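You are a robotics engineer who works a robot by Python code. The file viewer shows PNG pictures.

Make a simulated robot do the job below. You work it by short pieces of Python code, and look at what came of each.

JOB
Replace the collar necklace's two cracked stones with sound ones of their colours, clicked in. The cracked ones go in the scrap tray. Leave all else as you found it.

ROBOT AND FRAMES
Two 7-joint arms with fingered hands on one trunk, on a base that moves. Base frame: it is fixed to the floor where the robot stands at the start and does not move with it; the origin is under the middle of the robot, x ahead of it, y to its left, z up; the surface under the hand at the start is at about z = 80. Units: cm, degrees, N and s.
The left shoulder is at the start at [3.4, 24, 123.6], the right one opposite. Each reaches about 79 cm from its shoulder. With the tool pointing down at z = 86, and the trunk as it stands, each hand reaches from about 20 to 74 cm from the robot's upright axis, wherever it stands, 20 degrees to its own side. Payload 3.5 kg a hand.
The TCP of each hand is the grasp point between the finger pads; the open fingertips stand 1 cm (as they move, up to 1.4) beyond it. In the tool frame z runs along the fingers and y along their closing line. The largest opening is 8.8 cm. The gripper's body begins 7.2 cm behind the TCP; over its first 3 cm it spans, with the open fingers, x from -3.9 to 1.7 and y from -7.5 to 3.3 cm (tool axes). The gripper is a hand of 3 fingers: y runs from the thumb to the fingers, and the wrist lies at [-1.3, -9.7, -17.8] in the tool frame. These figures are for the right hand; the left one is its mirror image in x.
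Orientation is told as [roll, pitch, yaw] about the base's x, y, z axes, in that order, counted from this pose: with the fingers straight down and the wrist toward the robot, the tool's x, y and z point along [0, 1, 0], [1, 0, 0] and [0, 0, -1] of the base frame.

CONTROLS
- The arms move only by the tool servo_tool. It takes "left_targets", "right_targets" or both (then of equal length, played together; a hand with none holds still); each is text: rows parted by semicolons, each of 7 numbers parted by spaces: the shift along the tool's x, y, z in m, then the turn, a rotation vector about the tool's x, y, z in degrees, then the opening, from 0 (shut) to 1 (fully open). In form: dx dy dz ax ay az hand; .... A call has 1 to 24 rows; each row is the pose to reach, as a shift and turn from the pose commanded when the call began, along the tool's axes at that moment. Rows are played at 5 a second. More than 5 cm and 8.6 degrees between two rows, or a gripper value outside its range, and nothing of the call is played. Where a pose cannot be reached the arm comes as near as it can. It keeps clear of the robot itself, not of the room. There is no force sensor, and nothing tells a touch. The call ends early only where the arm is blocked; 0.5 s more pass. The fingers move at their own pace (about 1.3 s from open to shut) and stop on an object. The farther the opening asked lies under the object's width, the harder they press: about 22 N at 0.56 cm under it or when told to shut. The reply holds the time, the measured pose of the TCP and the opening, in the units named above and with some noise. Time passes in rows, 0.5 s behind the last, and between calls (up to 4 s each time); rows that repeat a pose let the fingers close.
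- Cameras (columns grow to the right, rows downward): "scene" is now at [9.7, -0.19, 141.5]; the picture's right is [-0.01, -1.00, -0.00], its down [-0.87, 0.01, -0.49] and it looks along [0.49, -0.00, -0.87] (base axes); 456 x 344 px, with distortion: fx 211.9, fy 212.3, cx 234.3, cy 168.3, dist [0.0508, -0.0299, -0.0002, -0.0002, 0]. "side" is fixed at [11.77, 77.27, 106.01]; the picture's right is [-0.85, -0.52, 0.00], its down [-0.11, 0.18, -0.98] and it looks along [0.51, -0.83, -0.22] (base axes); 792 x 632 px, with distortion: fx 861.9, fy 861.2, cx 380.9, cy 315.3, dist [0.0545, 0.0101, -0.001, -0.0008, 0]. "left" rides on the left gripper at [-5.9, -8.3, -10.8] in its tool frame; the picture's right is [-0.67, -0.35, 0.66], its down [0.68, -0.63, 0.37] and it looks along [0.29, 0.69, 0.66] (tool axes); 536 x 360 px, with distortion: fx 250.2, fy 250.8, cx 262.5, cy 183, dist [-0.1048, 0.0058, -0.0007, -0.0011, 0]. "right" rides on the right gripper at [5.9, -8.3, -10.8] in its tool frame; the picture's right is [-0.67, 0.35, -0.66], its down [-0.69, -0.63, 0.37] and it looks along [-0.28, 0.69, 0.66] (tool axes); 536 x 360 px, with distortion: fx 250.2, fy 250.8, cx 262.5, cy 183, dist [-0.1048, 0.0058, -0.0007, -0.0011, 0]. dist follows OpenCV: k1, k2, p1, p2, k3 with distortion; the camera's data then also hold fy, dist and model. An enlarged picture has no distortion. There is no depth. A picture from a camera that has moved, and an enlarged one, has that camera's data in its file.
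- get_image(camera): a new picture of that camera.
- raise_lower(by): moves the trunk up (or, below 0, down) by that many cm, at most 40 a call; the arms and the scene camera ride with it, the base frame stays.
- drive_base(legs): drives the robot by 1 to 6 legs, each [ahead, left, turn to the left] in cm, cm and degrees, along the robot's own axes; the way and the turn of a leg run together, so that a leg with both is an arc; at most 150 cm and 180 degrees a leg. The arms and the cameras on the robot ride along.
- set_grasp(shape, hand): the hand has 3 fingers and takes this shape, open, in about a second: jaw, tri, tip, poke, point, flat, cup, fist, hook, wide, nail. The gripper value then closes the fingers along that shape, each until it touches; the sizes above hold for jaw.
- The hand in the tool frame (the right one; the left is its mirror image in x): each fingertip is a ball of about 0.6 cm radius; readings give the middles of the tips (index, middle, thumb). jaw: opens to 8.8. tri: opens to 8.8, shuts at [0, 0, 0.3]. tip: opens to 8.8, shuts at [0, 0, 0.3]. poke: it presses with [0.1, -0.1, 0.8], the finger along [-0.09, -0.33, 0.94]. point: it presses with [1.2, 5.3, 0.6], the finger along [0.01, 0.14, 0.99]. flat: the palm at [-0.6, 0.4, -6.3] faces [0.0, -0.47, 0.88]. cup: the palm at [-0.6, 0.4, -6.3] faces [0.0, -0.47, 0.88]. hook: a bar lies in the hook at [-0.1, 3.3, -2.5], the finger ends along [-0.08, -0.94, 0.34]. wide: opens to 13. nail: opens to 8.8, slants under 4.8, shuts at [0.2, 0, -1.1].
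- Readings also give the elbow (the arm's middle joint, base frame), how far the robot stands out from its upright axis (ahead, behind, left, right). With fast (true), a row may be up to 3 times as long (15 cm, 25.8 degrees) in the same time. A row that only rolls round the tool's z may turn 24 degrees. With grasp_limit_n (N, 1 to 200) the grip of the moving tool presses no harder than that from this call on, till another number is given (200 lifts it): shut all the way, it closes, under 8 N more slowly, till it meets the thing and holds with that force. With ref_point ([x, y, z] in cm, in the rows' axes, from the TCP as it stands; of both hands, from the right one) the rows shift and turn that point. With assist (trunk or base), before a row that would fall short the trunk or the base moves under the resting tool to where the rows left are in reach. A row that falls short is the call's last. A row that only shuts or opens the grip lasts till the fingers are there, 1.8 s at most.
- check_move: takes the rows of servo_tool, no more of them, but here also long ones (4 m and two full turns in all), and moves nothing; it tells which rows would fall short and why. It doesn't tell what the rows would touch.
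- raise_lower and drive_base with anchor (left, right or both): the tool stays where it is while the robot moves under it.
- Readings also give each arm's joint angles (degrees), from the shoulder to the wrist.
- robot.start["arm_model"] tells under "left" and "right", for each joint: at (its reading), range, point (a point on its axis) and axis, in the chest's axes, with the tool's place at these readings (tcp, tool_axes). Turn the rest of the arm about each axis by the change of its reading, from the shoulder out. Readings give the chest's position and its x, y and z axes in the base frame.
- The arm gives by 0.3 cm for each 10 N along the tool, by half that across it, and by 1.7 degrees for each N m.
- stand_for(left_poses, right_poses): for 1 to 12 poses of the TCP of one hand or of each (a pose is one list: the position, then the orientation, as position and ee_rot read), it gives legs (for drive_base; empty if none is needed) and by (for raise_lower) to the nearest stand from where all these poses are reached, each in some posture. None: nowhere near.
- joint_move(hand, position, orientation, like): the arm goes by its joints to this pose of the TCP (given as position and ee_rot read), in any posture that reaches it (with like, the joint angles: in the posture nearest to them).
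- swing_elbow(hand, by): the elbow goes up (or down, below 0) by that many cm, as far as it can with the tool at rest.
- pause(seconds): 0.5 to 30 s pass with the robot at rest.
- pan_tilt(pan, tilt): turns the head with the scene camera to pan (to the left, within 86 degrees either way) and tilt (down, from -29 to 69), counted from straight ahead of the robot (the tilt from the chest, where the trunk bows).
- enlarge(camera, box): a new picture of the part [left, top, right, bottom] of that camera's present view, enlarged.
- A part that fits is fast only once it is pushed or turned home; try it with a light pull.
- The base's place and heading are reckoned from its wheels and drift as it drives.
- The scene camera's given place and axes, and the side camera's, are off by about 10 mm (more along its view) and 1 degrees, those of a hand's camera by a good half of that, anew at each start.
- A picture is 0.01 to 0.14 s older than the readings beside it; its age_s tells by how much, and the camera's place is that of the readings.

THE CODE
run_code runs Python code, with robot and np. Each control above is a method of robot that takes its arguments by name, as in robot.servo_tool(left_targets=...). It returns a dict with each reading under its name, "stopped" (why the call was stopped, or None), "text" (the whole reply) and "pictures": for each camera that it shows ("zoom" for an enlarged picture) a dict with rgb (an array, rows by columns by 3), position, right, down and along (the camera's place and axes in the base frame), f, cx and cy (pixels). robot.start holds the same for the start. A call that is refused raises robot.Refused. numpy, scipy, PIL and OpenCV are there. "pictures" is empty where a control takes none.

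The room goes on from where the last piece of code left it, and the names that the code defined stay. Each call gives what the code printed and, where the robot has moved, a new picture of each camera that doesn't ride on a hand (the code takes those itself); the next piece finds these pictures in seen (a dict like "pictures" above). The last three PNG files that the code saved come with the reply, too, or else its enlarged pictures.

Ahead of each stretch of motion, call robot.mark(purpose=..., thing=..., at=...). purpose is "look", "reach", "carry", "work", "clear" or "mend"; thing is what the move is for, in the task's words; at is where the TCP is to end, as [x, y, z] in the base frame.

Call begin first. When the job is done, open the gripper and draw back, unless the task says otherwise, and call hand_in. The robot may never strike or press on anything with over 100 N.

Request:
begin()

```text
The code runs in /workdir/runs/start0.
t: 0.0
left_position: [45.29, 11.06, 96.39]
left_ee_rot: [0.1, 0.1, 0.1]
left_width: 8.75
left_shape: jaw
left_fingertips: [[-0.48, 4.92, 0.15], [0.95, 4.96, 0.3], [-0.02, -4.92, 0.03]]
left_joint angles: [21.3, -7.9, -10.8, 117.6, 28.7, -123.7, 53.8]
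left_elbow: [14.03, 18.49, 95.93]
right_position: [36.72, -27.58, 99.05]
right_ee_rot: [0.0, 0.1, 0.1]
right_width: 8.79
right_shape: jaw
right_fingertips: [[0.51, 4.92, 0.18], [-0.84, 4.97, 0.33], [-0.01, -4.98, 0.08]]
right_joint angles: [8.1, 23.9, 4.6, 140.6, 72.5, -135.1, 68.1]
right_elbow: [8.64, -36.54, 96.37]
trunk travel left (down, up): [-31.1, 14.3]
robot x, y, heading: [-0.04, 0.08, 0.1]
stands out: [51.8, 23.0, 30.5, 42.9]
chest position: [-1.06, -0.23, 123.64]
chest axes: [[0.9983, 0.0, -0.0577], [0.0, 1.0, 0.0008], [0.0577, -0.0008, 0.9983]]
head pan, tilt: [-0.6, 57.4]
at 0 s; pictures: scene, side
```

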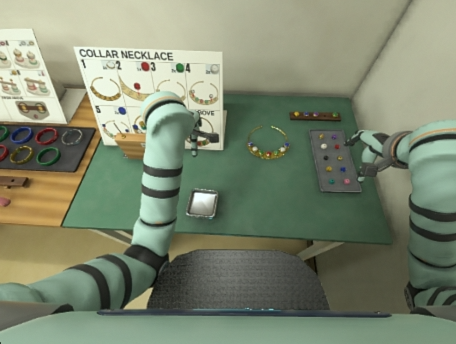

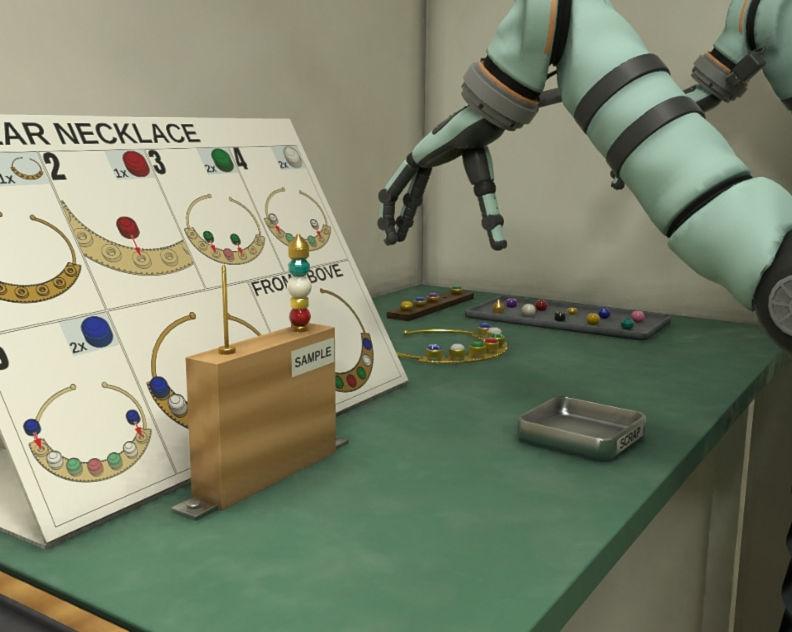

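```python
from PIL import Image
import cv2
def save(p,name):
    Image.fromarray(np.asarray(p['rgb']).astype(np.uint8)).save(name)
def enl(cam,box,name):
    r=robot.enlarge(camera=cam,box=box)
    p=r['pictures']['zoom']; save(p,name); return p
z1=enl('scene',[238,115,298,165],'a.png')
z2=enl('scene',[285,100,375,200],'b.png')
z3=enl('side',[390,300,530,380],'c.png')
print({k:(v if k!='rgb' else v.shape) for k,v in z1.items()})
print(robot.start.keys())
print({k:(v if k!='rgb' else v.shape) for k,v in robot.start['pictures']['scene'].items()})
```

```text
{'position': array([  9.7 ,  -0.19, 141.5 ]), 'right': array([-1.040e-02, -9.999e-01, -2.000e-04]), 'down': array([-0.8722,  0.0091, -0.489 ]), 'along': array([ 0.489 , -0.0049, -0.8723]), 'f': 1476.3, 'cx': -5.8, 'cy': 369.4, 'age_s': 0.09, 'rgb': (347, 456, 3)}
dict_keys(['stopped', 'text', 't', 'left_position', 'left_ee_rot', 'left_width', 'left_shape', 'left_fingertips', 'left_joint angles', 'left_elbow', 'right_position', 'right_ee_rot', 'right_width', 'right_shape', 'right_fingertips', 'right_joint angles', 'right_elbow', 'trunk travel left (down, up)', 'robot x, y, heading', 'stands out', 'chest position', 'chest axes', 'head pan, tilt', 'pictures', 'arm_model'])
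{'position': array([  9.7 ,  -0.19, 141.5 ]), 'right': array([-1.040e-02, -9.999e-01, -2.000e-04]), 'down': array([-0.8722,  0.0091, -0.489 ]), 'along': array([ 0.489 , -0.0049, -0.8723]), 'f': 211.9, 'cx': 234.3, 'cy': 168.3, 'fy': 212.3, 'dist': array([ 0.0508, -0.0299, -0.0002, -0.0002,  0.    ]), 'model': 'radial', 'age_s': 0.09, 'rgb': (344, 456, 3)}
at 0 s; pictures: a.png, b.png, c.png
```

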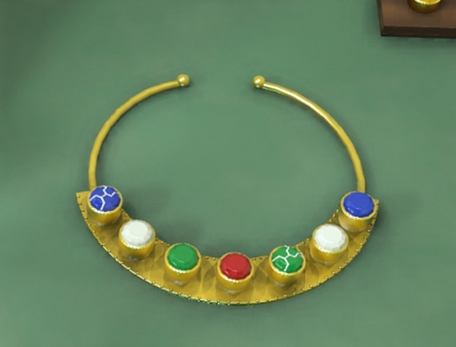

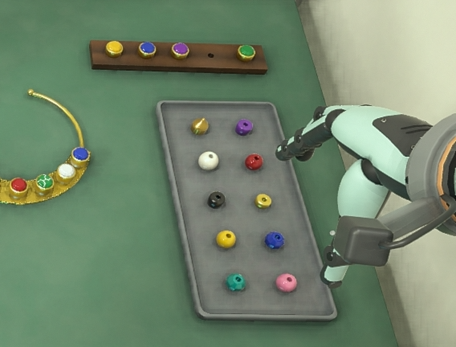

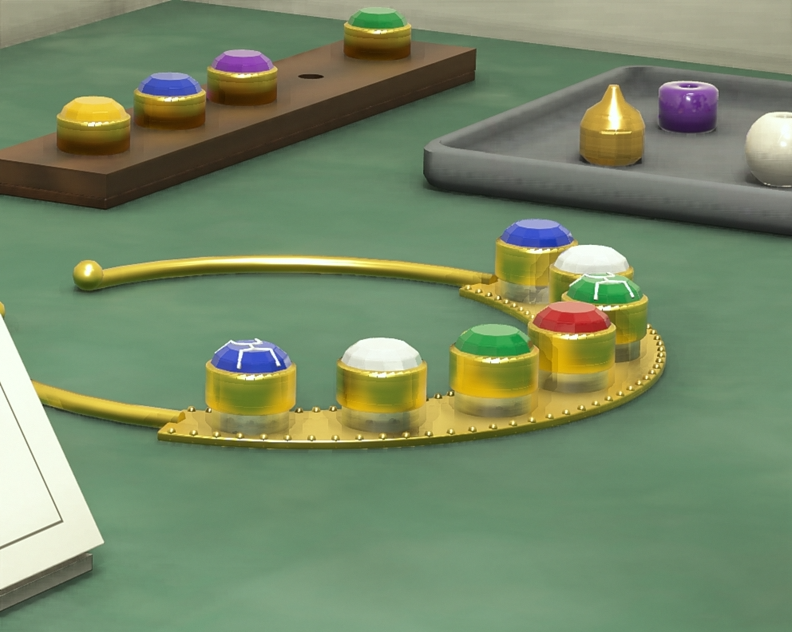

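```python
z4=enl('side',[0,110,410,550],'a.png')
z5=enl('scene',[286,100,346,135],'b.png')
z6=enl('scene',[70,40,230,160],'c.png')
```

```text
at 0 s; pictures: a.png, b.png, c.png
```

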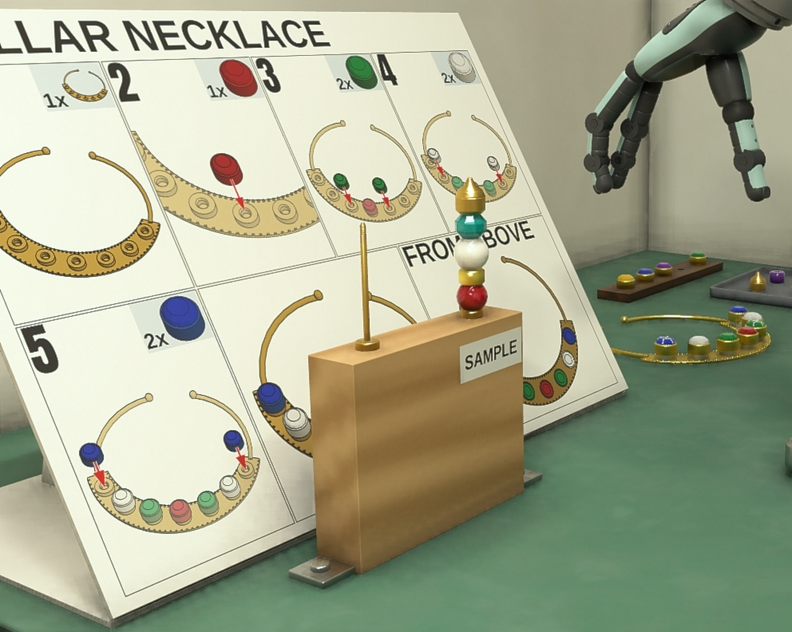

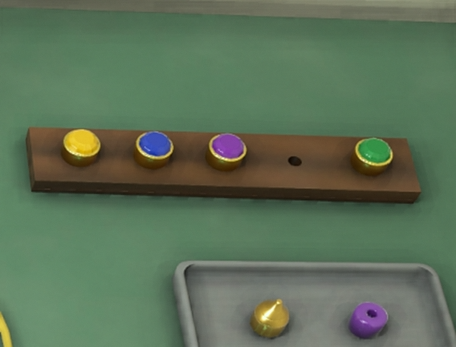

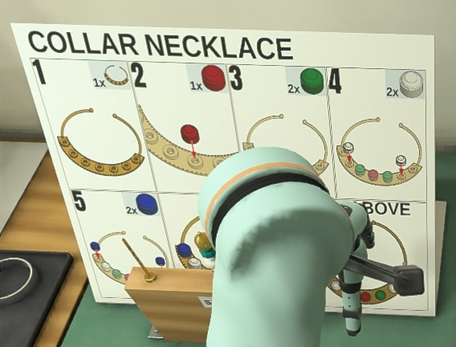

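```python
L=robot.get_image(camera='left')['pictures']['left']; save(L,'a.png')
R=robot.get_image(camera='right')['pictures']['right']; save(R,'b.png')
z7=enl('side',[415,315,515,370],'c.png')
for p in (L,R): print({k:(v if k!='rgb' else v.shape) for k,v in p.items()})
print(robot.start['arm_model'])
```

```text
{'position': array([ 37.04,   5.13, 107.21]), 'right': array([-0.3489, -0.6692, -0.656 ]), 'down': array([-0.6303,  0.6857, -0.3642]), 'along': array([ 0.6935,  0.2863, -0.6611]), 'f': 250.2, 'cx': 262.5, 'cy': 183.0, 'fy': 250.8, 'dist': array([-0.1048,  0.0058, -0.0007, -0.0011,  0.    ]), 'model': 'radial', 'age_s': 0.068, 'rgb': (360, 536, 3)}
{'position': array([ 28.47, -21.53, 109.96]), 'right': array([ 0.3498, -0.6698,  0.655 ]), 'down': array([-0.6303, -0.6856, -0.3643]), 'along': array([ 0.6931, -0.2853, -0.662 ]), 'f': 250.2, 'cx': 262.5, 'cy': 183.0, 'fy': 250.8, 'dist': array([-0.1048,  0.0058, -0.0007, -0.0011,  0.    ]), 'model': 'radial', 'age_s': 0.078, 'rgb': (360, 536, 3)}
{'left': {'at': [21.27, -7.95, -10.8, 117.63, 28.69, -123.66, 53.79], 'range': [[-66.0, 170.0], [-23.0, 147.0], [-147.0, 147.0], [2.0, 144.0], [-164.0, 164.0], [-164.0, 164.0], [-172.0, 172.0]], 'point': [[3.81, 17.4, 0.1], [4.53, 24.1, 0.22], [7.51, 22.68, -8.19], [17.02, 18.53, -26.76], [24.83, 16.06, -21.77], [37.12, 12.5, -7.13], [40.67, 12.5, -11.33]], 'axis': [[0.0004, -0.9556, -0.2948], [0.9314, -0.1069, 0.348], [-0.3297, 0.1573, 0.9309], [-0.326, -0.9443, 0.0441], [-0.6321, 0.1831, -0.753], [-0.8561, -0.5121, -0.0702], [-0.6468, 0.0, 0.7627]], 'slides': [False, False, False, False, False, False, False], 'tcp': [47.81, 11.23, -24.33], 'tool_axes': [[-0.0005, 1.0, -0.0005], [0.9983, 0.0006, 0.0576], [0.0576, -0.0004, -0.9983]]}, 'right': {'at': [8.13, 23.88, 4.61, 140.61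, 72.53, -135.11, 68.06], 'range': [[-66.0, 170.0], [-23.0, 147.0], [-147.0, 147.0], [2.0, 144.0], [-164.0, 164.0], [-164.0, 164.0], [-172.0, 172.0]], 'point': [[3.8, -17.2, 0.12], [4.09, -23.94, 0.15], [5.37, -27.57, -8.02], [11.2, -36.15, -26.6], [18.38, -34.3, -20.51], [28.4, -28.64, -4.84], [31.96, -28.64, -9.03]], 'axis': [[-0.0005, -0.9551, 0.2963], [-0.9898, -0.0418, -0.1365], [0.1417, -0.4026, -0.9043], [-0.0965, -0.9148, 0.3921], [0.5157, 0.291, 0.8058], [0.936, -0.3236, 0.1385], [0.647, -0.0007, -0.7625]], 'slides': [False, False, False, False, False, False, False], 'tcp': [39.1, -27.39, -22.03], 'tool_axes': [[0.0002, 1.0, -0.0008], [0.9983, -0.0001, 0.0578], [0.0578, -0.0008, -0.9983]]}}
at 0 s; pictures: a.png, b.png, c.png
```

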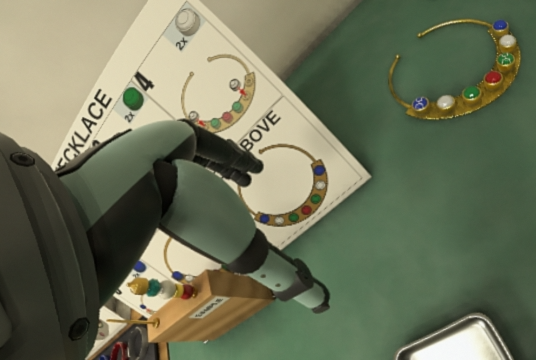

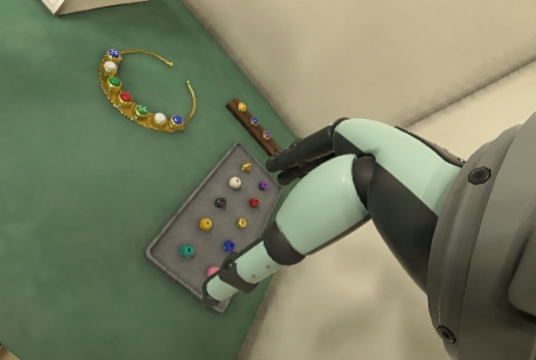

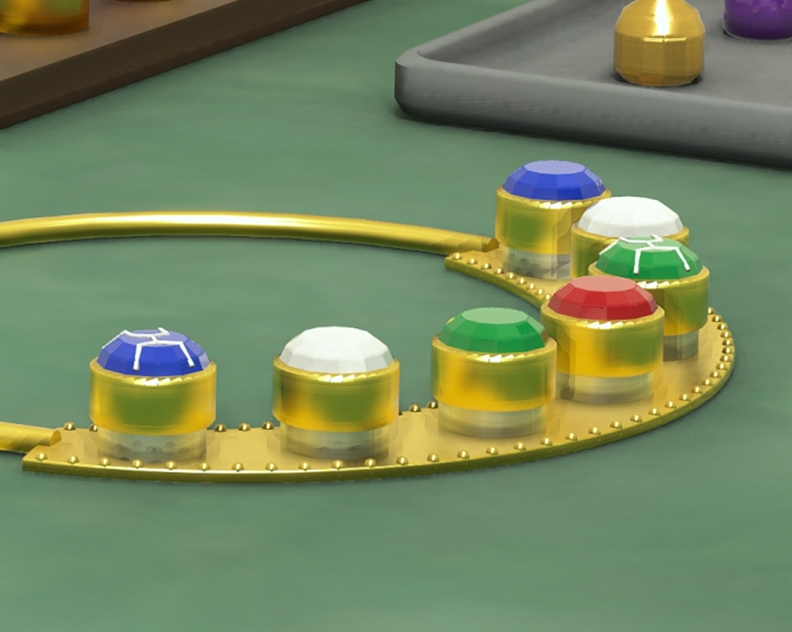

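```python
zl=enl('left',[380,10,530,130],'a.png')
zr=enl('right',[85,35,215,140],'b.png')
zr2=enl('right',[215,85,305,165],'c.png')
for p in (zl,zr,zr2): print({k:(v if k!='rgb' else v.shape) for k,v in p.items()})
```

```text
{'position': array([ 37.04,   5.13, 107.21]), 'right': array([-0.3489, -0.6692, -0.656 ]), 'down': array([-0.6303,  0.6857, -0.3642]), 'along': array([ 0.6935,  0.2863, -0.6611]), 'f': 498.8, 'cx': -216.2, 'cy': 465.9, 'age_s': 0.068, 'rgb': (357, 536, 3)}
{'position': array([ 28.47, -21.53, 109.96]), 'right': array([ 0.3498, -0.6698,  0.655 ]), 'down': array([-0.6303, -0.6856, -0.3643]), 'along': array([ 0.6931, -0.2853, -0.662 ]), 'f': 739.9, 'cx': 630.2, 'cy': 484.9, 'age_s': 0.078, 'rgb': (357, 536, 3)}
{'position': array([ 28.47, -21.53, 109.96]), 'right': array([ 0.3498, -0.6698,  0.655 ]), 'down': array([-0.6303, -0.6856, -0.3643]), 'along': array([ 0.6931, -0.2853, -0.662 ]), 'f': 1094.3, 'cx': 278.8, 'cy': 435.8, 'age_s': 0.078, 'rgb': (357, 536, 3)}
at 0 s; pictures: a.png, b.png, c.png
```

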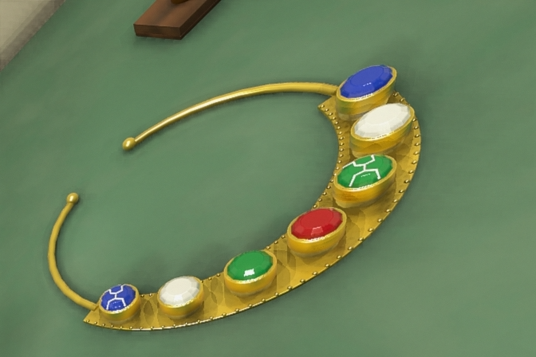

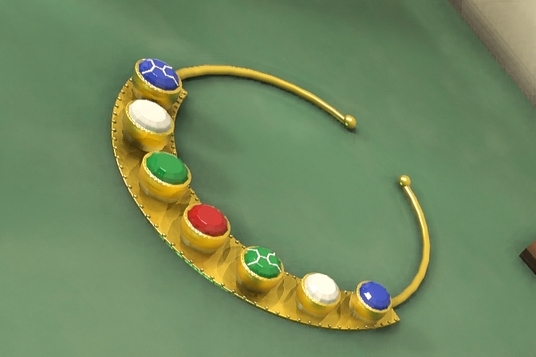

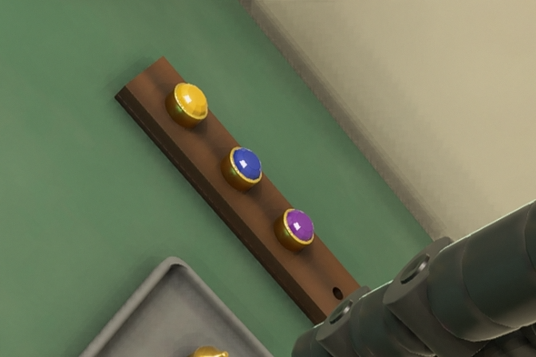

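```python
from scipy.optimize import least_squares
from scipy.spatial.transform import Rotation as Rot
def axes(p): 
    M=np.array([p['right'],p['down'],p['along']],float)
    u,s,vt=np.linalg.svd(M); return u@vt
def ray(p,uv):
    if 'dist' in p:
        K=np.array([[p['f'],0,p['cx']],[0,p.get('fy',p['f']),p['cy']],[0,0,1]])
        x,y=cv2.undistortPoints(np.array([[uv]],float),K,np.array(p['dist'],float))[0,0]
    else: x,y=(uv[0]-p['cx'])/p['f'],(uv[1]-p['cy'])/p['f']
    d=np.array([x,y,1.]); return d/np.linalg.norm(d)
def onz(p,uv,z,corr=None):
    d=axes(p).T@ray(p,uv); o=np.array(p['position'],float)
    if corr is not None:
        o=o+corr[:3]; d=Rot.from_rotvec(corr[3:]).apply(d)
    return o+d*(z-o[2])/d[2]
def tri(obs):
    A=np.zeros((3,3));b=np.zeros(3)
    for p,uv in obs:
        d=axes(p).T@ray(p,uv);M=np.eye(3)-np.outer(d,d);A+=M;b+=M@p['position']
    return np.linalg.solve(A,b)
O={}
def add(cam,p,d):
    for k,uv in d.items(): O.setdefault(k,[]).append((cam,p,uv))
add('scene',z1,dict(S1=(105,197),S2=(136.5,232.5),S3=(182.5,256),S4=(234.5,265),S5=(287,258),S6=(329,237),S7=(358.5,202.5),bL=(183.5,80),bR=(259,81.5)))
add('side',z7,dict(S1=(153,334),S2=(336,331),S3=(493,314),S4=(603,283),S5=(650,243),S6=(631,203),S7=(555,167)))
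add('side',z3,dict(bR=(88,275),Y=(93,100),B=(169,76),P=(241,54),G=(377,11),H=(311,76),cone=(615,86)))
add('left',zl,dict(S1=(118,296),S2=(180,289),S3=(250,263),S4=(317,221),S5=(366,169),S6=(384,119),S7=(367,78),bL=(73,198),bR=(128.5,144)))
add('right',zr,dict(S1=(159,72),S2=(151,114),S3=(167,166),S4=(207,218),S5=(263,260),S6=(322,287),S7=(375,294),bL=(350,122),bR=(405,181)))
add('right',zr2,dict(Y=(191,98),B=(247,162),P=(299,223),H=(337,293)))
add('scene',z5,dict(Y=(81,140),B=(154,142),P=(227,144),G=(374,149),H=(295,161),cone=(279,301)))
for k,v in O.items(): print(k,tri([(p,uv) for c,p,uv in v]).round(2))
cams=['scene','side','left','right']
def bundle(O,cams):
    ks=list(O); x0=np.concatenate([np.zeros(6*len(cams))]+[tri([(p,uv) for c,p,uv in O[k]]) for k in ks])
    def res(x):
        r=[];C={c:x[6*i:6*i+6] for i,c in enumerate(cams)};P=dict(zip(ks,x[6*len(cams):].reshape(-1,3)))
        for c in cams:
            s=1 if c in('scene','side') else .55
            r+=list(C[c][:3]/(0.7*s))+list(C[c][3:]/np.radians(0.7*s))
        for k in ks:
            for c,p,uv in O[k]:
                d=Rot.from_rotvec(C[c][3:]).apply(axes(p).T@ray(p,uv));v=P[k]-p['position']-C[c][:3]
                r+=list((v-d*(v@d))/0.04)
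        zs=np.array([P['S%d'%i][2] for i in range(1,8)]);r+=list((zs-zs.mean())/0.02)
        zs=np.array([P[i][2] for i in 'YBPG']);r+=list((zs-zs.mean())/0.02)
        return np.array(r)
    s=least_squares(res,x0)
    return {c:s.x[6*i:6*i+6] for i,c in enumerate(cams)},dict(zip(ks,s.x[6*len(cams):].reshape(-1,3))),s
C,P,s=bundle(O,cams)
print(s.cost)
for c in C: print(c,C[c][:3].round(2),np.degrees(C[c][3:]).round(2))
for k in P: print(k,P[k].round(2))
cov=np.linalg.inv(s.jac.T@s.jac);print(np.sqrt(np.diag(cov))[24:27])
```

```text
S1 [54.54 -5.28 81.74]
S2 [52.43 -6.78 81.75]
S3 [51.03 -8.92 81.75]
S4 [ 50.47 -11.4   81.77]
S5 [ 50.85 -13.95  81.78]
S6 [ 52.12 -16.16  81.74]
S7 [ 54.17 -17.82  81.74]
bL [61.94 -9.9  81.24]
bR [ 63.22 -13.89  80.26]
Y [ 68.25 -23.16  81.86]
B [ 68.14 -26.72  81.86]
P [ 68.02 -30.25  81.84]
G [ 68.4  -38.82  81.16]
H [ 67.99 -33.97  80.7 ]
cone [ 58.47 -31.88  81.5 ]
22.102024253209546
scene [ 1.08  0.43 -0.12] [ 0.18 -0.47  0.72]
side [-0.13 -0.29 -0.2 ] [-0.01  0.25 -0.22]
left [ 0.1  0.2 -0. ] [-0.03 -0.    0.01]
right [-0.39 -0.24  0.1 ] [-0.19 -0.11 -0.07]
S1 [54.71 -4.99 81.79]
S2 [52.61 -6.48 81.79]
S3 [51.21 -8.63 81.79]
S4 [ 50.66 -11.12  81.79]
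S5 [ 51.06 -13.67  81.79]
S6 [ 52.32 -15.88  81.78]
S7 [ 54.37 -17.54  81.78]
bL [63.43 -9.57 80.43]
bR [ 63.39 -13.6   80.34]
Y [ 68.49 -22.84  81.95]
B [ 68.38 -26.41  81.95]
P [ 68.24 -29.93  81.95]
G [ 67.95 -37.01  81.95]
H [ 68.21 -33.63  80.82]
cone [ 58.28 -30.37  82.19]
[0.35049052 0.28742408 0.35739013]
at 0 s; pictures: none, as the robot has not moved
```

```python
z8=enl('scene',[175,178,235,228],'a.png')
z9=enl('side',[505,380,665,475],'b.png')
z10=enl('side',[385,275,485,330],'c.png')
S=robot.start['pictures']['scene']; D=robot.start['pictures']['side']
for n,uv in dict(tbl_fr=(391,243),tbl_br=(352,95),tbl_fl=(63,226),card_br=(224,151),card_bl=(104,145),wallfloor=(405,270)).items():
    print(n,onz(S,uv,80,C['scene']).round(1))
print('card top right',tri([(S,(223,52)),(D,(290,119))]).round(1))
print('card bot right',tri([(S,(224,151)),(D,(408,383))]).round(1))
print('sample top',tri([(L,(129,283)),(D,(299,234))]).round(1))
print('pin top',tri([(S,(112,118)),(D,(224,265))]).round(1))
print(z7['f'],z10['f'])
```

```text
tbl_fr [ 22.4 -42.3  80. ]
tbl_br [ 80.1 -47.3  80. ]
tbl_fl [27.  49.2 80. ]
card_br [52.8  4.1 80. ]
card_bl [55.2 46.3 80. ]
wallfloor [ 15.8 -43.4  80. ]
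card top right [ 68.2   2.8 105.7]
card bot right [52.9  3.4 79.5]
sample top [50.6 25.7 97.8]
pin top [51.3 33.3 96.5]
6836.3 6830.6
at 0 s; pictures: a.png, b.png, c.png
```

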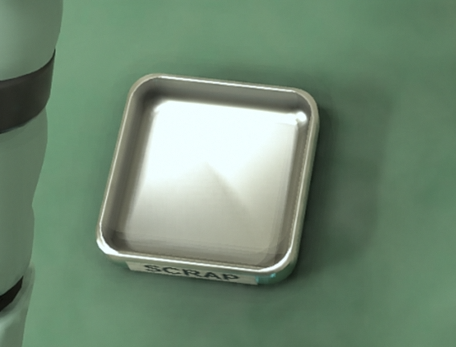

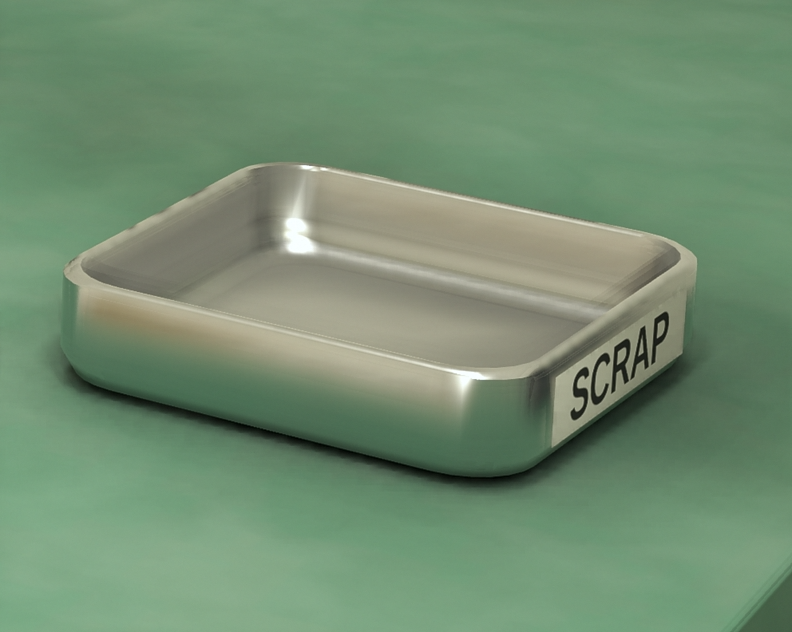

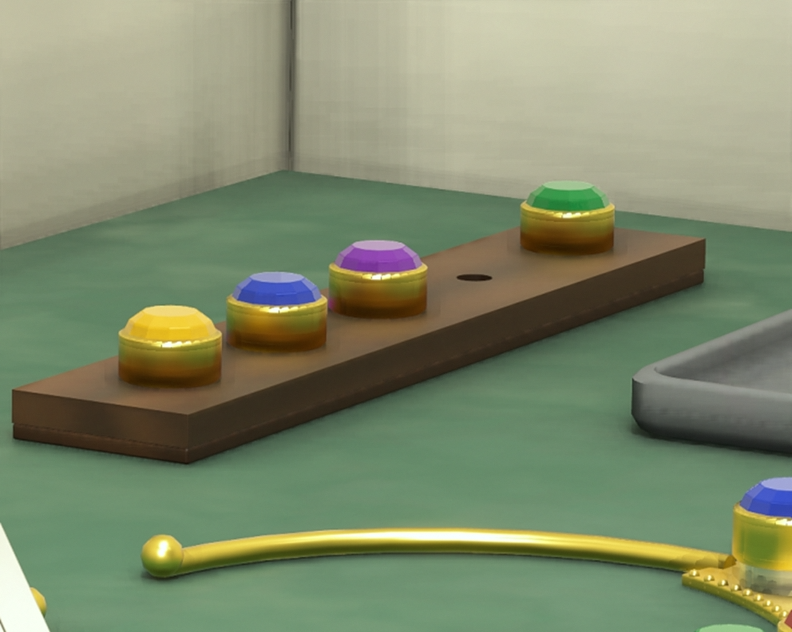

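```python
R0=np.array([[0,1,0],[1,0,0],[0,0,-1]],float).T
def Rm(rpy): return Rot.from_euler('xyz',rpy,degrees=True).as_matrix()@R0
def rpy_of(R): return Rot.from_matrix(R@R0.T).as_euler('xyz',degrees=True)
cmd={h:[np.array(robot.start[h+'_position'],float),Rm([0,0,0]),1.0] for h in('left','right')}
def rows(h,poses):
    p0,Ra,_=cmd[h];out=[]
    for p,R,g in poses:
        d=Ra.T@(np.array(p)-p0)/100;a=Rot.from_matrix(Ra.T@R).as_rotvec(degrees=True)
        out.append(' '.join('%.5f'%v for v in(*d,*a,g)))
    return '; '.join(out)
def chk(h,poses):
    r=robot.check_move(**{h+'_targets':rows(h,poses)});print(r['text'][:700]);print('--');return r
tr=np.mean([onz(z8,uv,82,C['scene']) for uv in[(140,76),(317,92),(295,270),(100,255)]],axis=0);print('tray',tr,[onz(z8,uv,82,C['scene']).round(1) for uv in[(133,70),(323,88),(297,276),(93,258)]])
print('strip',[onz(z5,uv,80.83,C['scene']).round(2) for uv in[(28,127),(414,139),(421,193),(30,181)]])
for yaw in(0,-20):
    chk('right',[([68,-37,86],Rm([0,0,yaw]),.4),([68,-37,81.7],Rm([0,0,yaw]),.4)])
chk('right',[([68.4,-26.4,86],Rm([0,0,0]),.4),([68.4,-26.4,81.7],Rm([0,0,0]),.4)])
chk('right',[([54.7,-5,86],Rm([0,0,-20]),.4),([54.7,-5,81.3],Rm([0,0,-20]),.4)])
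chk('left',[([54.7,-5,81.3],Rm([0,0,-50]),.4),([51,-13.7,81.3],Rm([0,0,15]),.4),([33,8,81.5],Rm([0,0,0]),.4)])
```

```text
tray [33.0969863   9.74325671 82.        ] [array([37.8, 13.6, 82. ]), array([36.9,  5.2, 82. ]), array([28.5,  6. , 82. ]), array([29.3, 14.4, 82. ])]
strip [array([ 70.48, -20.75,  80.83]), array([ 69.65, -39.86,  80.83]), array([ 66.09, -39.33,  80.83]), array([ 66.89, -20.39,  80.83])]
right hand would fall short: row 1, 2 (row 1: the arm is stretched; short by 0.3 cm and 0.0 degrees; the last pose is in reach with the trunk moved by -10.0 cm; with assist the robot looks for a place from which the rows are in reach)
right fingertips at the last pose, as now bent (base frame): [[72.9, -36.4, 81.7], [73.0, -37.8, 81.6], [63.0, -36.9, 81.8]]
--
right hand would fall short: row 2 (row 2: the arm is stretched; short by 3.3 cm and 0.0 degrees; the last pose is in reach with the trunk moved by -10.0 cm; with assist the robot looks for a place from which the rows are in reach)
right fingertips at the last pose, as now bent (base frame): [[72.7, -38.1, 81.7], [72.4, -39.4, 81.6], [63.3, -35.2, 81.8]]
--
right hand would fall short: row 2 (row 2: the arm is stretched; short by 1.4 cm and 0.0 degrees; the last pose is in reach with the trunk moved by -10.0 cm; with assist the robot looks for a place from which the rows are in reach)
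right fingertips at the last pose, as now bent (base frame): [[73.3, -25.8, 81.7], [73.4, -27.2, 81.6], [63.4, -26.3, 81.8]]
--
every row is in reach
right fingertips at the last pose, as now bent (base frame): [[59.4, -6.1, 81.3], [59.1, -7.4, 81.2], [50.0, -3.2, 81.4]]
--
left hand would fall short: row 2 (row 2: the arm would meet the robot's body; short by 0.9 cm and 6.0 degrees; another posture of the arm reaches the last pose; with assist the robot looks for a place from which the rows are in reach)
left fingertips at the last pose, as now bent (base frame): [[37.9, 7.6, 81.4], [38.0, 9.0, 81.3], [28.0, 8.1, 81.5]]
--
at 0 s; pictures: scene, side
```

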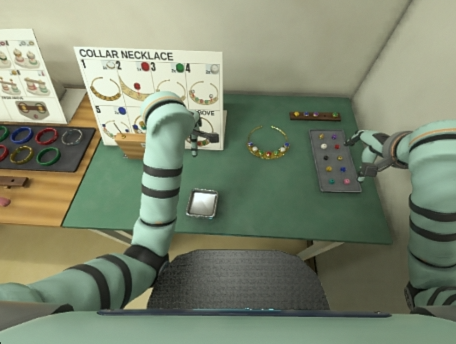

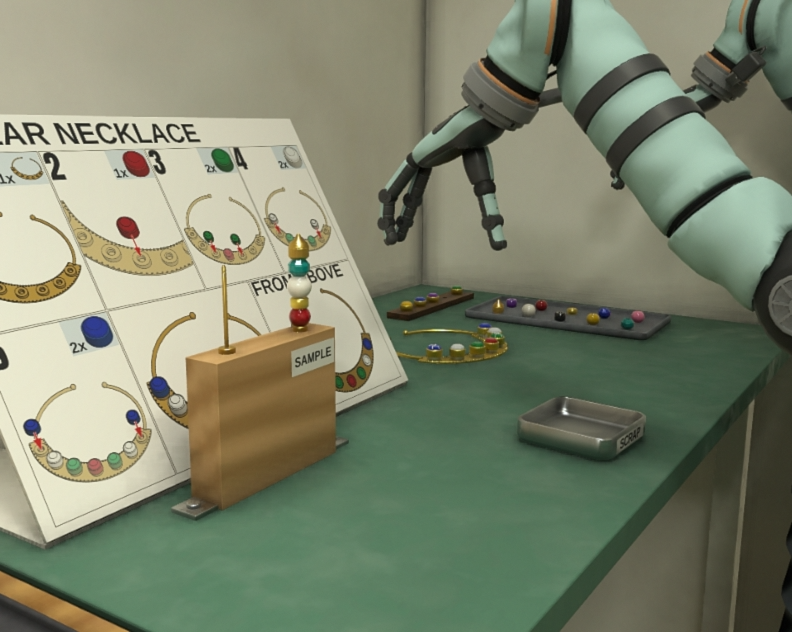

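```python
w1=enl('scene',[280,200,456,344],'a.png')
w2=enl('side',[360,150,530,270],'b.png')
w3=enl('scene',[300,0,456,130],'c.png')
```

```text
at 0 s; pictures: a.png, b.png, c.png
```

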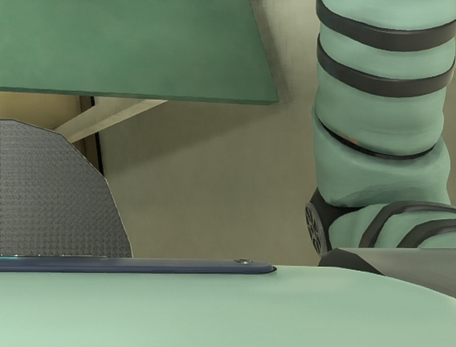

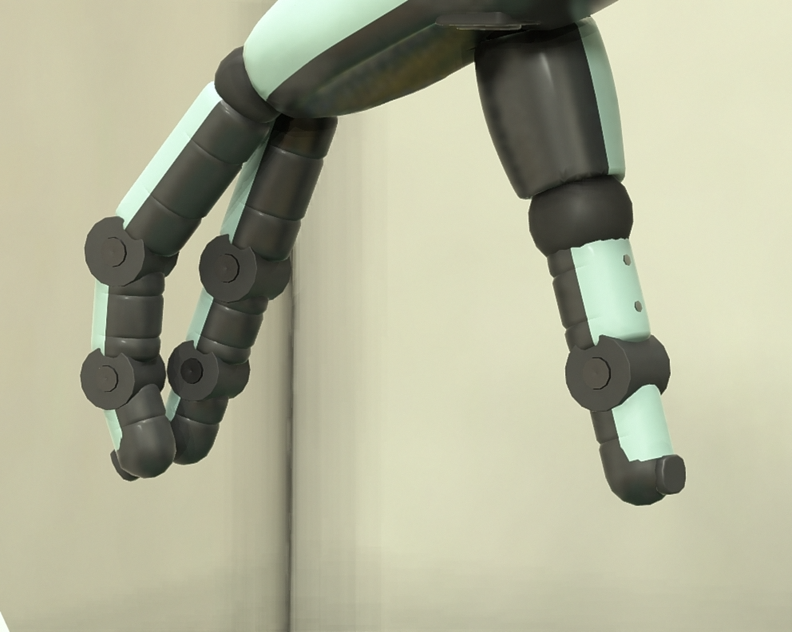

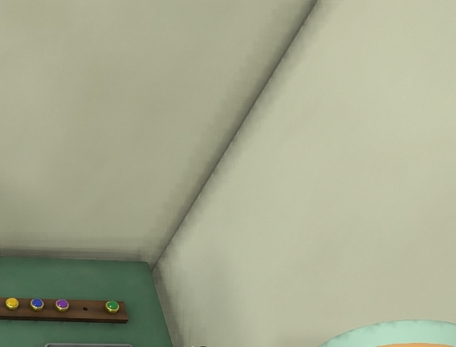

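```python
for uv in[(82,97),(90,135),(94,97),(103,175)]: print(onz(w1,uv,0,C['scene']).round(1),onz(w1,uv,8,C['scene']).round(1))
def cray(p,uv,c): return p['position']+C[c][:3],Rot.from_rotvec(C[c][3:]).apply(axes(p).T@ray(p,uv))
o1,d1=cray(w3,(250,105),'scene');o2,d2=cray(w2,(289,500),'side')
t=np.linalg.solve(np.array([d1[:2],-d2[:2]]).T,(o2-o1)[:2]);print('corner',o1+t[0]*d1)
print('table corner',onz(w3,(150,263),80,C['scene']),onz(w1,(279,101),80,C['scene']))
def proj(p,X,c=None):
    v=np.array(X,float)-p['position']
    if c is not None: v=Rot.from_rotvec(C[c][3:]).inv().apply(v-C[c][:3])
    v=axes(p)@v
    if 'dist' in p:
        K=np.array([[p['f'],0,p['cx']],[0,p.get('fy',p['f']),p['cy']],[0,0,1]])
        return cv2.projectPoints(v.reshape(1,3),np.zeros(3),np.zeros(3),K,np.array(p['dist'],float))[0].ravel()
    return np.array([p['cx']+p['f']*v[0]/v[2],p['cy']+p['f']*v[1]/v[2]])
def tips(r,h): return np.array(r[h+'_position'])+np.array(r[h+'_fingertips'])@Rm(r[h+'_ee_rot']).T
for t_ in tips(robot.start,'left'): print(t_.round(2),proj(w2,t_,'side').round(0),proj(w2,t_).round(0))
print(w2['f'])
r=robot.stand_for(right_poses=[[68,-37,81.7,0,0,0],[68.4,-26.4,81.7,0,0,0],[54.7,-5,81.3,0,0,-20],[51,-13.7,81.3,0,0,20]]);print(r['text'])
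```

```text
[ 38.4 -46.    0. ] [ 36.8 -43.4   8. ]
[ 28.9 -46.5   0. ] [ 27.8 -43.9   8. ]
[ 38.4 -49.3  -0. ] [ 36.9 -46.5   8. ]
[ 19.5 -48.1  -0. ] [ 19.  -45.4   8. ]
corner [ 79.7909016  -47.67321097 103.01046937]
table corner [ 78.37625252 -45.98697968  80.        ] [ 22.35968303 -42.72737513  80.        ]
[50.21 10.59 96.23] [186. 419.] [216. 437.]
[50.25 12.02 96.08] [146. 435.] [177. 453.]
[40.37 11.03 96.37] [651. 452.] [681. 469.]
4020.1
legs: []
by: -30.0
at 0 s; pictures: scene, side
```

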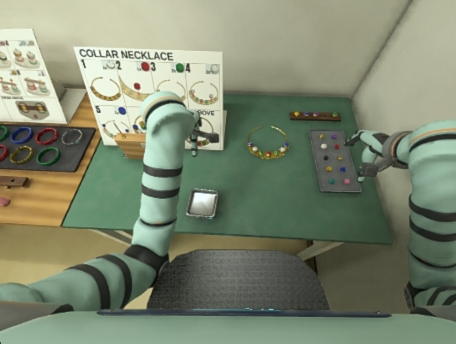

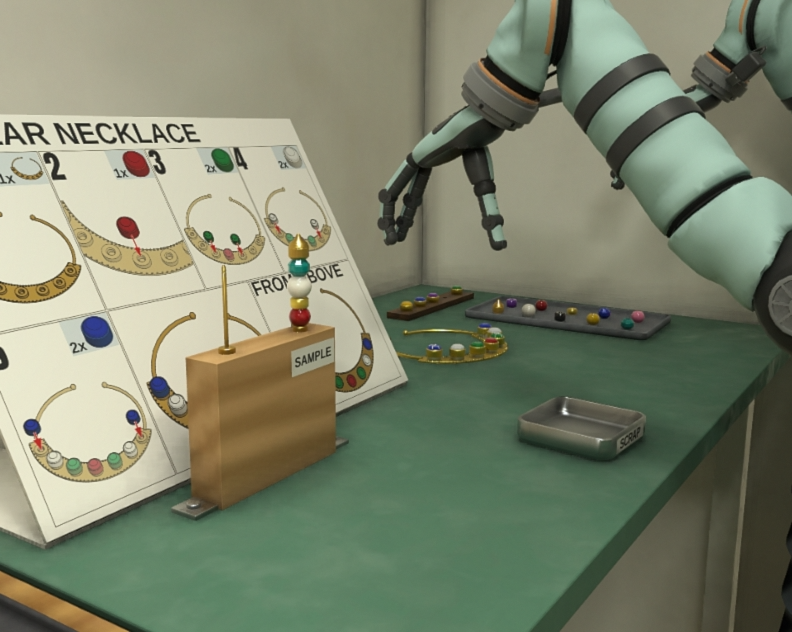

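```python
def chk2(lp,rp,n=600):
    r=robot.check_move(left_targets=rows('left',lp),right_targets=rows('right',rp));print(r['text'][:n]);print('--');return r
# does the check see the other hand?
r=chk2([([52,-9,84],Rm([0,0,-10]),.4)],[([52,-10,84],Rm([0,0,0]),.4)])
print(r.keys())
for roll,yaw in[(0,-10),(0,0),(0,10),(0,20),(-25,0),(-25,10),(-25,20)]:
    print(roll,yaw);chk('left',[([54.7,-5,81.3],Rm([0,0,-50]),.4),([33,10,82],Rm([0,0,-30]),.4),([51,-13.7,85],Rm([roll,0,yaw]),.4),([51,-13.7,81.3],Rm([roll,0,yaw]),.4)])
print(Rm([-25,0,0])@[1.3,-9.7,-17.8])
e=enl('side',[440,0,792,260],'a.png')
e=enl('scene',[340,110,456,200],'b.png')
```

```text
left hand would fall short: row 1 (row 1: the arm would meet the other arm; short by 3.2 cm and 1.0 degrees; another posture of the arm reaches the last pose; with assist the robot looks for a place from which the rows are in reach)
right hand would fall short: row 1 (row 1: the arm would meet the other arm; short by 3.6 cm and 0.0 degrees; another posture of the arm reaches the last pose; with assist the robot looks for a place from which the rows are in reach)
left fingertips at the last pose, as now bent (base frame): [[56.7, -10.2, 83.9], [57.1, -8.9, 83.8], [47.1, -8.0, 84.0]]
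right finge
--
dict_keys(['stopped', 'text', 'left hand would fall short', 'right hand would fall short', 'left fingertips at the last pose, as now bent (base frame)', 'right fingertips at the last pose, as now bent (base frame)', 'pictures'])
0 -10
every row is in reach
left fingertips at the last pose, as now bent (base frame): [[55.7, -14.9, 81.2], [56.1, -13.6, 81.1], [46.1, -12.7, 81.3]]
--
0 0
every row is in reach
left fingertips at the last pose, as now bent (base frame): [[55.9, -14.1, 81.2], [56.0, -12.7, 81.1], [46.0, -13.6, 81.3]]
--
0 10
left hand would fall short: row 4 (row 4: the arm would meet the robot's body; short by 2.5 cm and 0.0 degrees; the last pose is in reach with the trunk moved by -10.0 cm; with assist the robot looks for a place from which the rows are in reach)
left fingertips at the last pose, as now bent (base frame): [[55.9, -13.2, 81.2], [55.7, -11.8, 81.1], [46.1, -14.5, 81.3]]
--
0 20
left hand would fall short: row 4 (row 4: the arm would meet the robot's body; short by 3.7 cm and 0.0 degrees; the last pose is in reach with the trunk moved by -10.0 cm; with assist the robot looks for a place from which the rows are in reach)
left fingertips at the last pose, as now bent (base frame): [[55.8, -12.4, 81.2], [55.4, -11.0, 81.1], [46.3, -15.3, 81.3]]
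--
-25 0
every row is in reach
left fingertips at the last pose, as now bent (base frame): [[55.9, -14.1, 81.4], [56.0, -12.9, 80.7], [46.0, -13.6, 81.3]]
--
-25 10
every row is in reach
left fingertips at the last pose, as now bent (base frame): [[55.9, -13.3, 81.4], [55.8, -12.0, 80.7], [46.1, -14.5, 81.3]]
--
-25 20
every row is in reach
left fingertips at the last pose, as now bent (base frame): [[55.8, -12.4, 81.4], [55.4, -11.2, 80.7], [46.3, -15.3, 81.3]]
--
[-9.7         8.70080518 15.58287487]
at 0 s; pictures: scene, side, a.png, b.png
```

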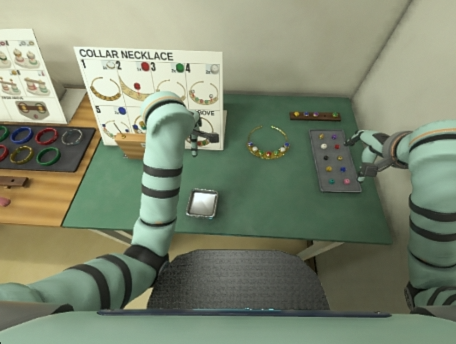

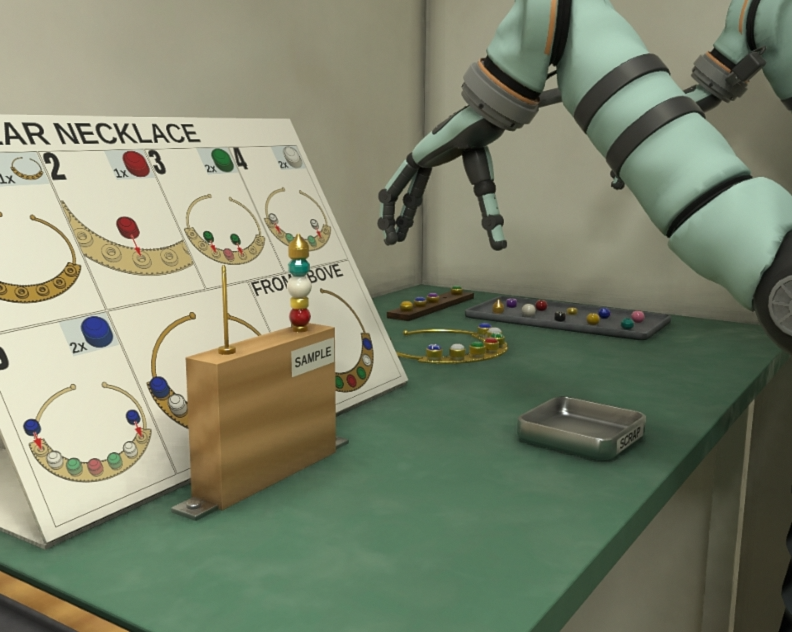

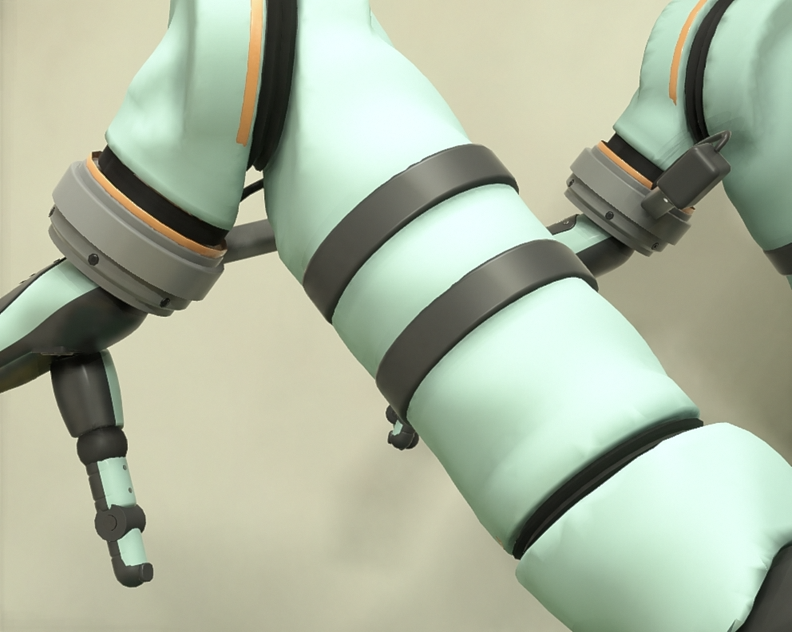

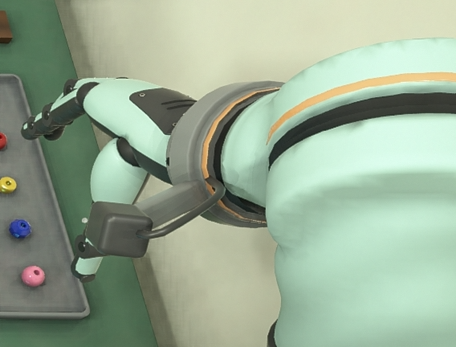

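```python
def seg(a,b,ra,rb=None,n=6):
    rb=ra if rb is None else rb
    return [(*(np.array(a)+(np.array(b)-np.array(a))*t),ra+(rb-ra)*t) for t in np.linspace(0,1,n)]
def body():
    s=seg((-.3,2,-7.3),(-1,-3,-10.5),1.9,2.6)+seg((-1.3,-4.7,-12),(-1.3,-9.7,-17.8),4.2,5)
    s+=seg((5.9,-8.3,-10.8),(6.7,-10.2,-12.6),1.6,2.3,3)+seg((2,-6,-13),(6.5,-10,-12.6),1.1)
    return s
def handm(kind,h):
    s=body()
    if kind=='jaw':
        for x0,x1 in((.5,1.),(-.9,-1.3)):
            s+=seg((x0,2.1,.3),(x0,3.2,-.9),.6,.7,3)+seg((x0,3.2,-.9),(x1,4.2,-3.2),.75,.8,3)+seg((x1,4.2,-3.2),(x1,3,-6.7),.85,.9,4)
        s+=seg((0,-2.1,.3),(0,-2.2,-1.8),.6,.75,3)+seg((0,-2.2,-1.8),(0,-3,-4.9),.8,1,4)+seg((0,-3,-4.9),(0,-3,-7.8),1.1,1.4,3)
    else:
        s+=seg((.15,.1,.25),(.6,1.5,-3.6),.6,.8,5)+seg((.6,1.5,-3.6),(1,2.6,-6.7),.85,.9,4)
        s+=seg((-1.2,2.5,-6),(-1.2,0,-3.5),1.3,1.3,3)+seg((0,-3,-7.8),(0,-3,-2.5),1.4,1,5)
    s=np.array(s)
    if h=='left': s[:,0]*=-1
    return s
def place(m,p,rpy): return np.c_[m[:,:3]@Rm(rpy).T+p,m[:,3]]
def clr(a,b): return (np.linalg.norm(a[:,None,:3]-b[None,:,:3],axis=2)-a[:,None,3]-b[None,:,3])
mj=handm('jaw','left');mp=handm('poke','right');ball=np.array([.15,.1,.25])
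for name,A,B,lr in(('S1','S1','S2',[0,0,-50]),('S5','S5','S6',[0,0,15]),('S5','S5','S6',[-10,0,12]),('S5','S5','S6',[-25,0,12])):
    a=place(mj,P[A]+[0,0,-.5],lr);out=[]
    for roll in(20,30,40,50):
      for pitch in(-20,-10,0,10):
        for yaw in(0,15,30,45,60):
            R_=Rm([roll,pitch,yaw]);p=P[B]+[0,0,.6]-R_@ball;b=place(mp,p,[roll,pitch,yaw])
            c=clr(a,b);ang=np.degrees(np.arccos(-(R_@[-.09,-.33,.94])[2]))
            out.append((round(c[:21,:].min(),1),round(c.min(),1),roll,pitch,yaw,round(ang)))
    print(name,lr);print([o for o in sorted(out,key=lambda o:(o[5]//8,o[4])) if o[0]>1.5 and o[1]>.3][:14])
print(Rm([35,0,0])@[-1.3,-9.7,-17.8])
```

```text
S1 [0, 0, -50]
[(np.float64(2.0), np.float64(1.7), 40, -20, 0, 32), (np.float64(2.5), np.float64(1.8), 50, -20, 0, 42), (np.float64(2.2), np.float64(1.2), 50, -10, 0, 44), (np.float64(1.8), np.float64(0.9), 50, -20, 15, 42), (np.float64(2.0), np.float64(0.7), 50, 0, 0, 48)]
S5 [0, 0, 15]
[(np.float64(2.1), np.float64(1.4), 40, -20, 60, 32), (np.float64(1.8), np.float64(0.9), 40, -10, 60, 35), (np.float64(1.6), np.float64(0.4), 40, 0, 60, 39), (np.float64(2.3), np.float64(0.7), 40, 10, 45, 45), (np.float64(3.0), np.float64(1.6), 50, -20, 45, 42), (np.float64(2.8), np.float64(1.6), 50, -10, 45, 44), (np.float64(2.7), np.float64(1.5), 50, -20, 60, 42), (np.float64(2.5), np.float64(1.1), 50, -10, 60, 44), (np.float64(2.0), np.float64(1.6), 50, 10, 30, 53), (np.float64(2.9), np.float64(1.4), 50, 0, 45, 48), (np.float64(3.0), np.float64(1.2), 50, 10, 45, 53), (np.float64(2.4), np.float64(0.7), 50, 0, 60, 48), (np.float64(2.5), np.float64(0.4), 50, 10, 60, 53)]
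S5 [-10, 0, 12]
[(np.float64(2.1), np.float64(1.4), 20, -20, 60, 14), (np.float64(2.3), np.float64(1.4), 30, -20, 45, 23), (np.float64(2.6), np.float64(1.4), 30, -20, 60, 23), (np.float64(2.1), np.float64(1.3), 30, -10, 60, 25), (np.float64(1.7), np.float64(0.6), 30, 0, 60, 31), (np.float64(1.8), np.float64(1.4), 40, -20, 30, 32), (np.float64(2.1), np.float64(0.7), 30, 10, 45, 38), (np.float64(3.4), np.float64(1.4), 40, -20, 45, 32), (np.float64(3.2), np.float64(1.4), 40, -10, 45, 35), (np.float64(3.1), np.float64(1.4), 40, 0, 45, 39), (np.float64(3.1), np.float64(1.4), 40, -20, 60, 32), (np.float64(2.7), np.float64(1.4), 40, -10, 60, 35), (np.float64(2.5), np.float64(0.9), 40, 0, 60, 39), (np.float64(1.6), np.float64(1.4), 50, -20, 15, 42)]
S5 [-25, 0, 12]
[(np.float64(1.9), np.float64(1.3), 20, -20, 30, 14), (np.float64(3.9), np.float64(1.3), 20, -20, 45, 14), (np.float64(3.8), np.float64(1.3), 20, -20, 60, 14), (np.float64(3.3), np.float64(1.3), 30, -20, 30, 23), (np.float64(2.5), np.float64(1.3), 20, -10, 45, 17), (np.float64(4.4), np.float64(1.3), 30, -20, 45, 23), (np.float64(3.1), np.float64(1.3), 20, -10, 60, 17), (np.float64(4.2), np.float64(1.3), 30, -20, 60, 23), (np.float64(1.8), np.float64(1.3), 30, -10, 30, 25), (np.float64(4.1), np.float64(1.3), 30, -10, 45, 25), (np.float64(3.9), np.float64(1.3), 30, 0, 45, 31), (np.float64(2.5), np.float64(1.3), 20, 0, 60, 24), (np.float64(3.7), np.float64(1.3), 30, -10, 60, 25), (np.float64(3.2), np.float64(1.3), 30, 0, 60, 31)]
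[ -9.7        -11.27455822  13.83525702]
at 0 s; pictures: none, as the robot has not moved
```

```python
robot.mark(purpose='reach',thing='collar necklace (hold it down)',at=[52.6,-6.5,82.6])
r=robot.set_grasp(shape='poke',hand='right');print(r['right_fingertips'],r['right_width'],r['right_position'],r['right_ee_rot'])
def holdpose(B,rpy,dz=0):
    R_=Rm(rpy);return np.array(B)+[0,0,.6+dz]-R_@ball,R_
ball=np.array(r['right_fingertips'][0]);print(ball)
for A,B,lr,rr in(('S1','S2',[0,0,-35],[40,-20,20]),('S1','S2',[0,0,-35],[40,-20,30]),('S1','S2',[0,0,-25],[40,-20,30]),('S1','S2',[0,0,-45],[40,-20,5]),('S5','S6',[-10,0,12],[40,-20,35]),('S5','S6',[-8,0,12],[40,-20,45])):
    p,R_=holdpose(P[B],rr);c=clr(place(mj,P[A]+[0,0,-.5],lr),place(mp,p,rr))
    print(A,lr,rr,c[:21].min().round(1),c.min().round(1))
    r2=robot.check_move(left_targets=rows('left',[(P[A]+[0,0,4],Rm(lr),.4),(P[A]+[0,0,-.5],Rm(lr),.4)]),right_targets=rows('right',[(p+[0,0,4],R_,1),(p,R_,1)]))
    print([l[:170] for l in r2['text'].split('\n') if 'fingertips' not in l])
e=robot.get_image(camera='right')['pictures']['right'];save(e,'a.png')
```

```text
[[0.03, 0.54, 0.38], [-0.7, -0.3, -3.68], [0.89, -0.01, -3.28]] 0.02 [36.72, -27.56, 99.09] [0.1, 0.1, 0.1]
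[0.03 0.54 0.38]
S1 [0, 0, -35] [40, -20, 20] 2.0 1.7
['every row is in reach']
S1 [0, 0, -35] [40, -20, 30] 1.5 1.0
['every row is in reach']
S1 [0, 0, -25] [40, -20, 30] 1.9 1.4
['every row is in reach']
S1 [0, 0, -45] [40, -20, 5] 2.3 1.9
['every row is in reach']
S5 [-10, 0, 12] [40, -20, 35] 2.7 1.8
['every row is in reach']
S5 [-8, 0, 12] [40, -20, 45] 3.5 1.9
['every row is in reach']
at 2 s; pictures: scene, side, a.png
```

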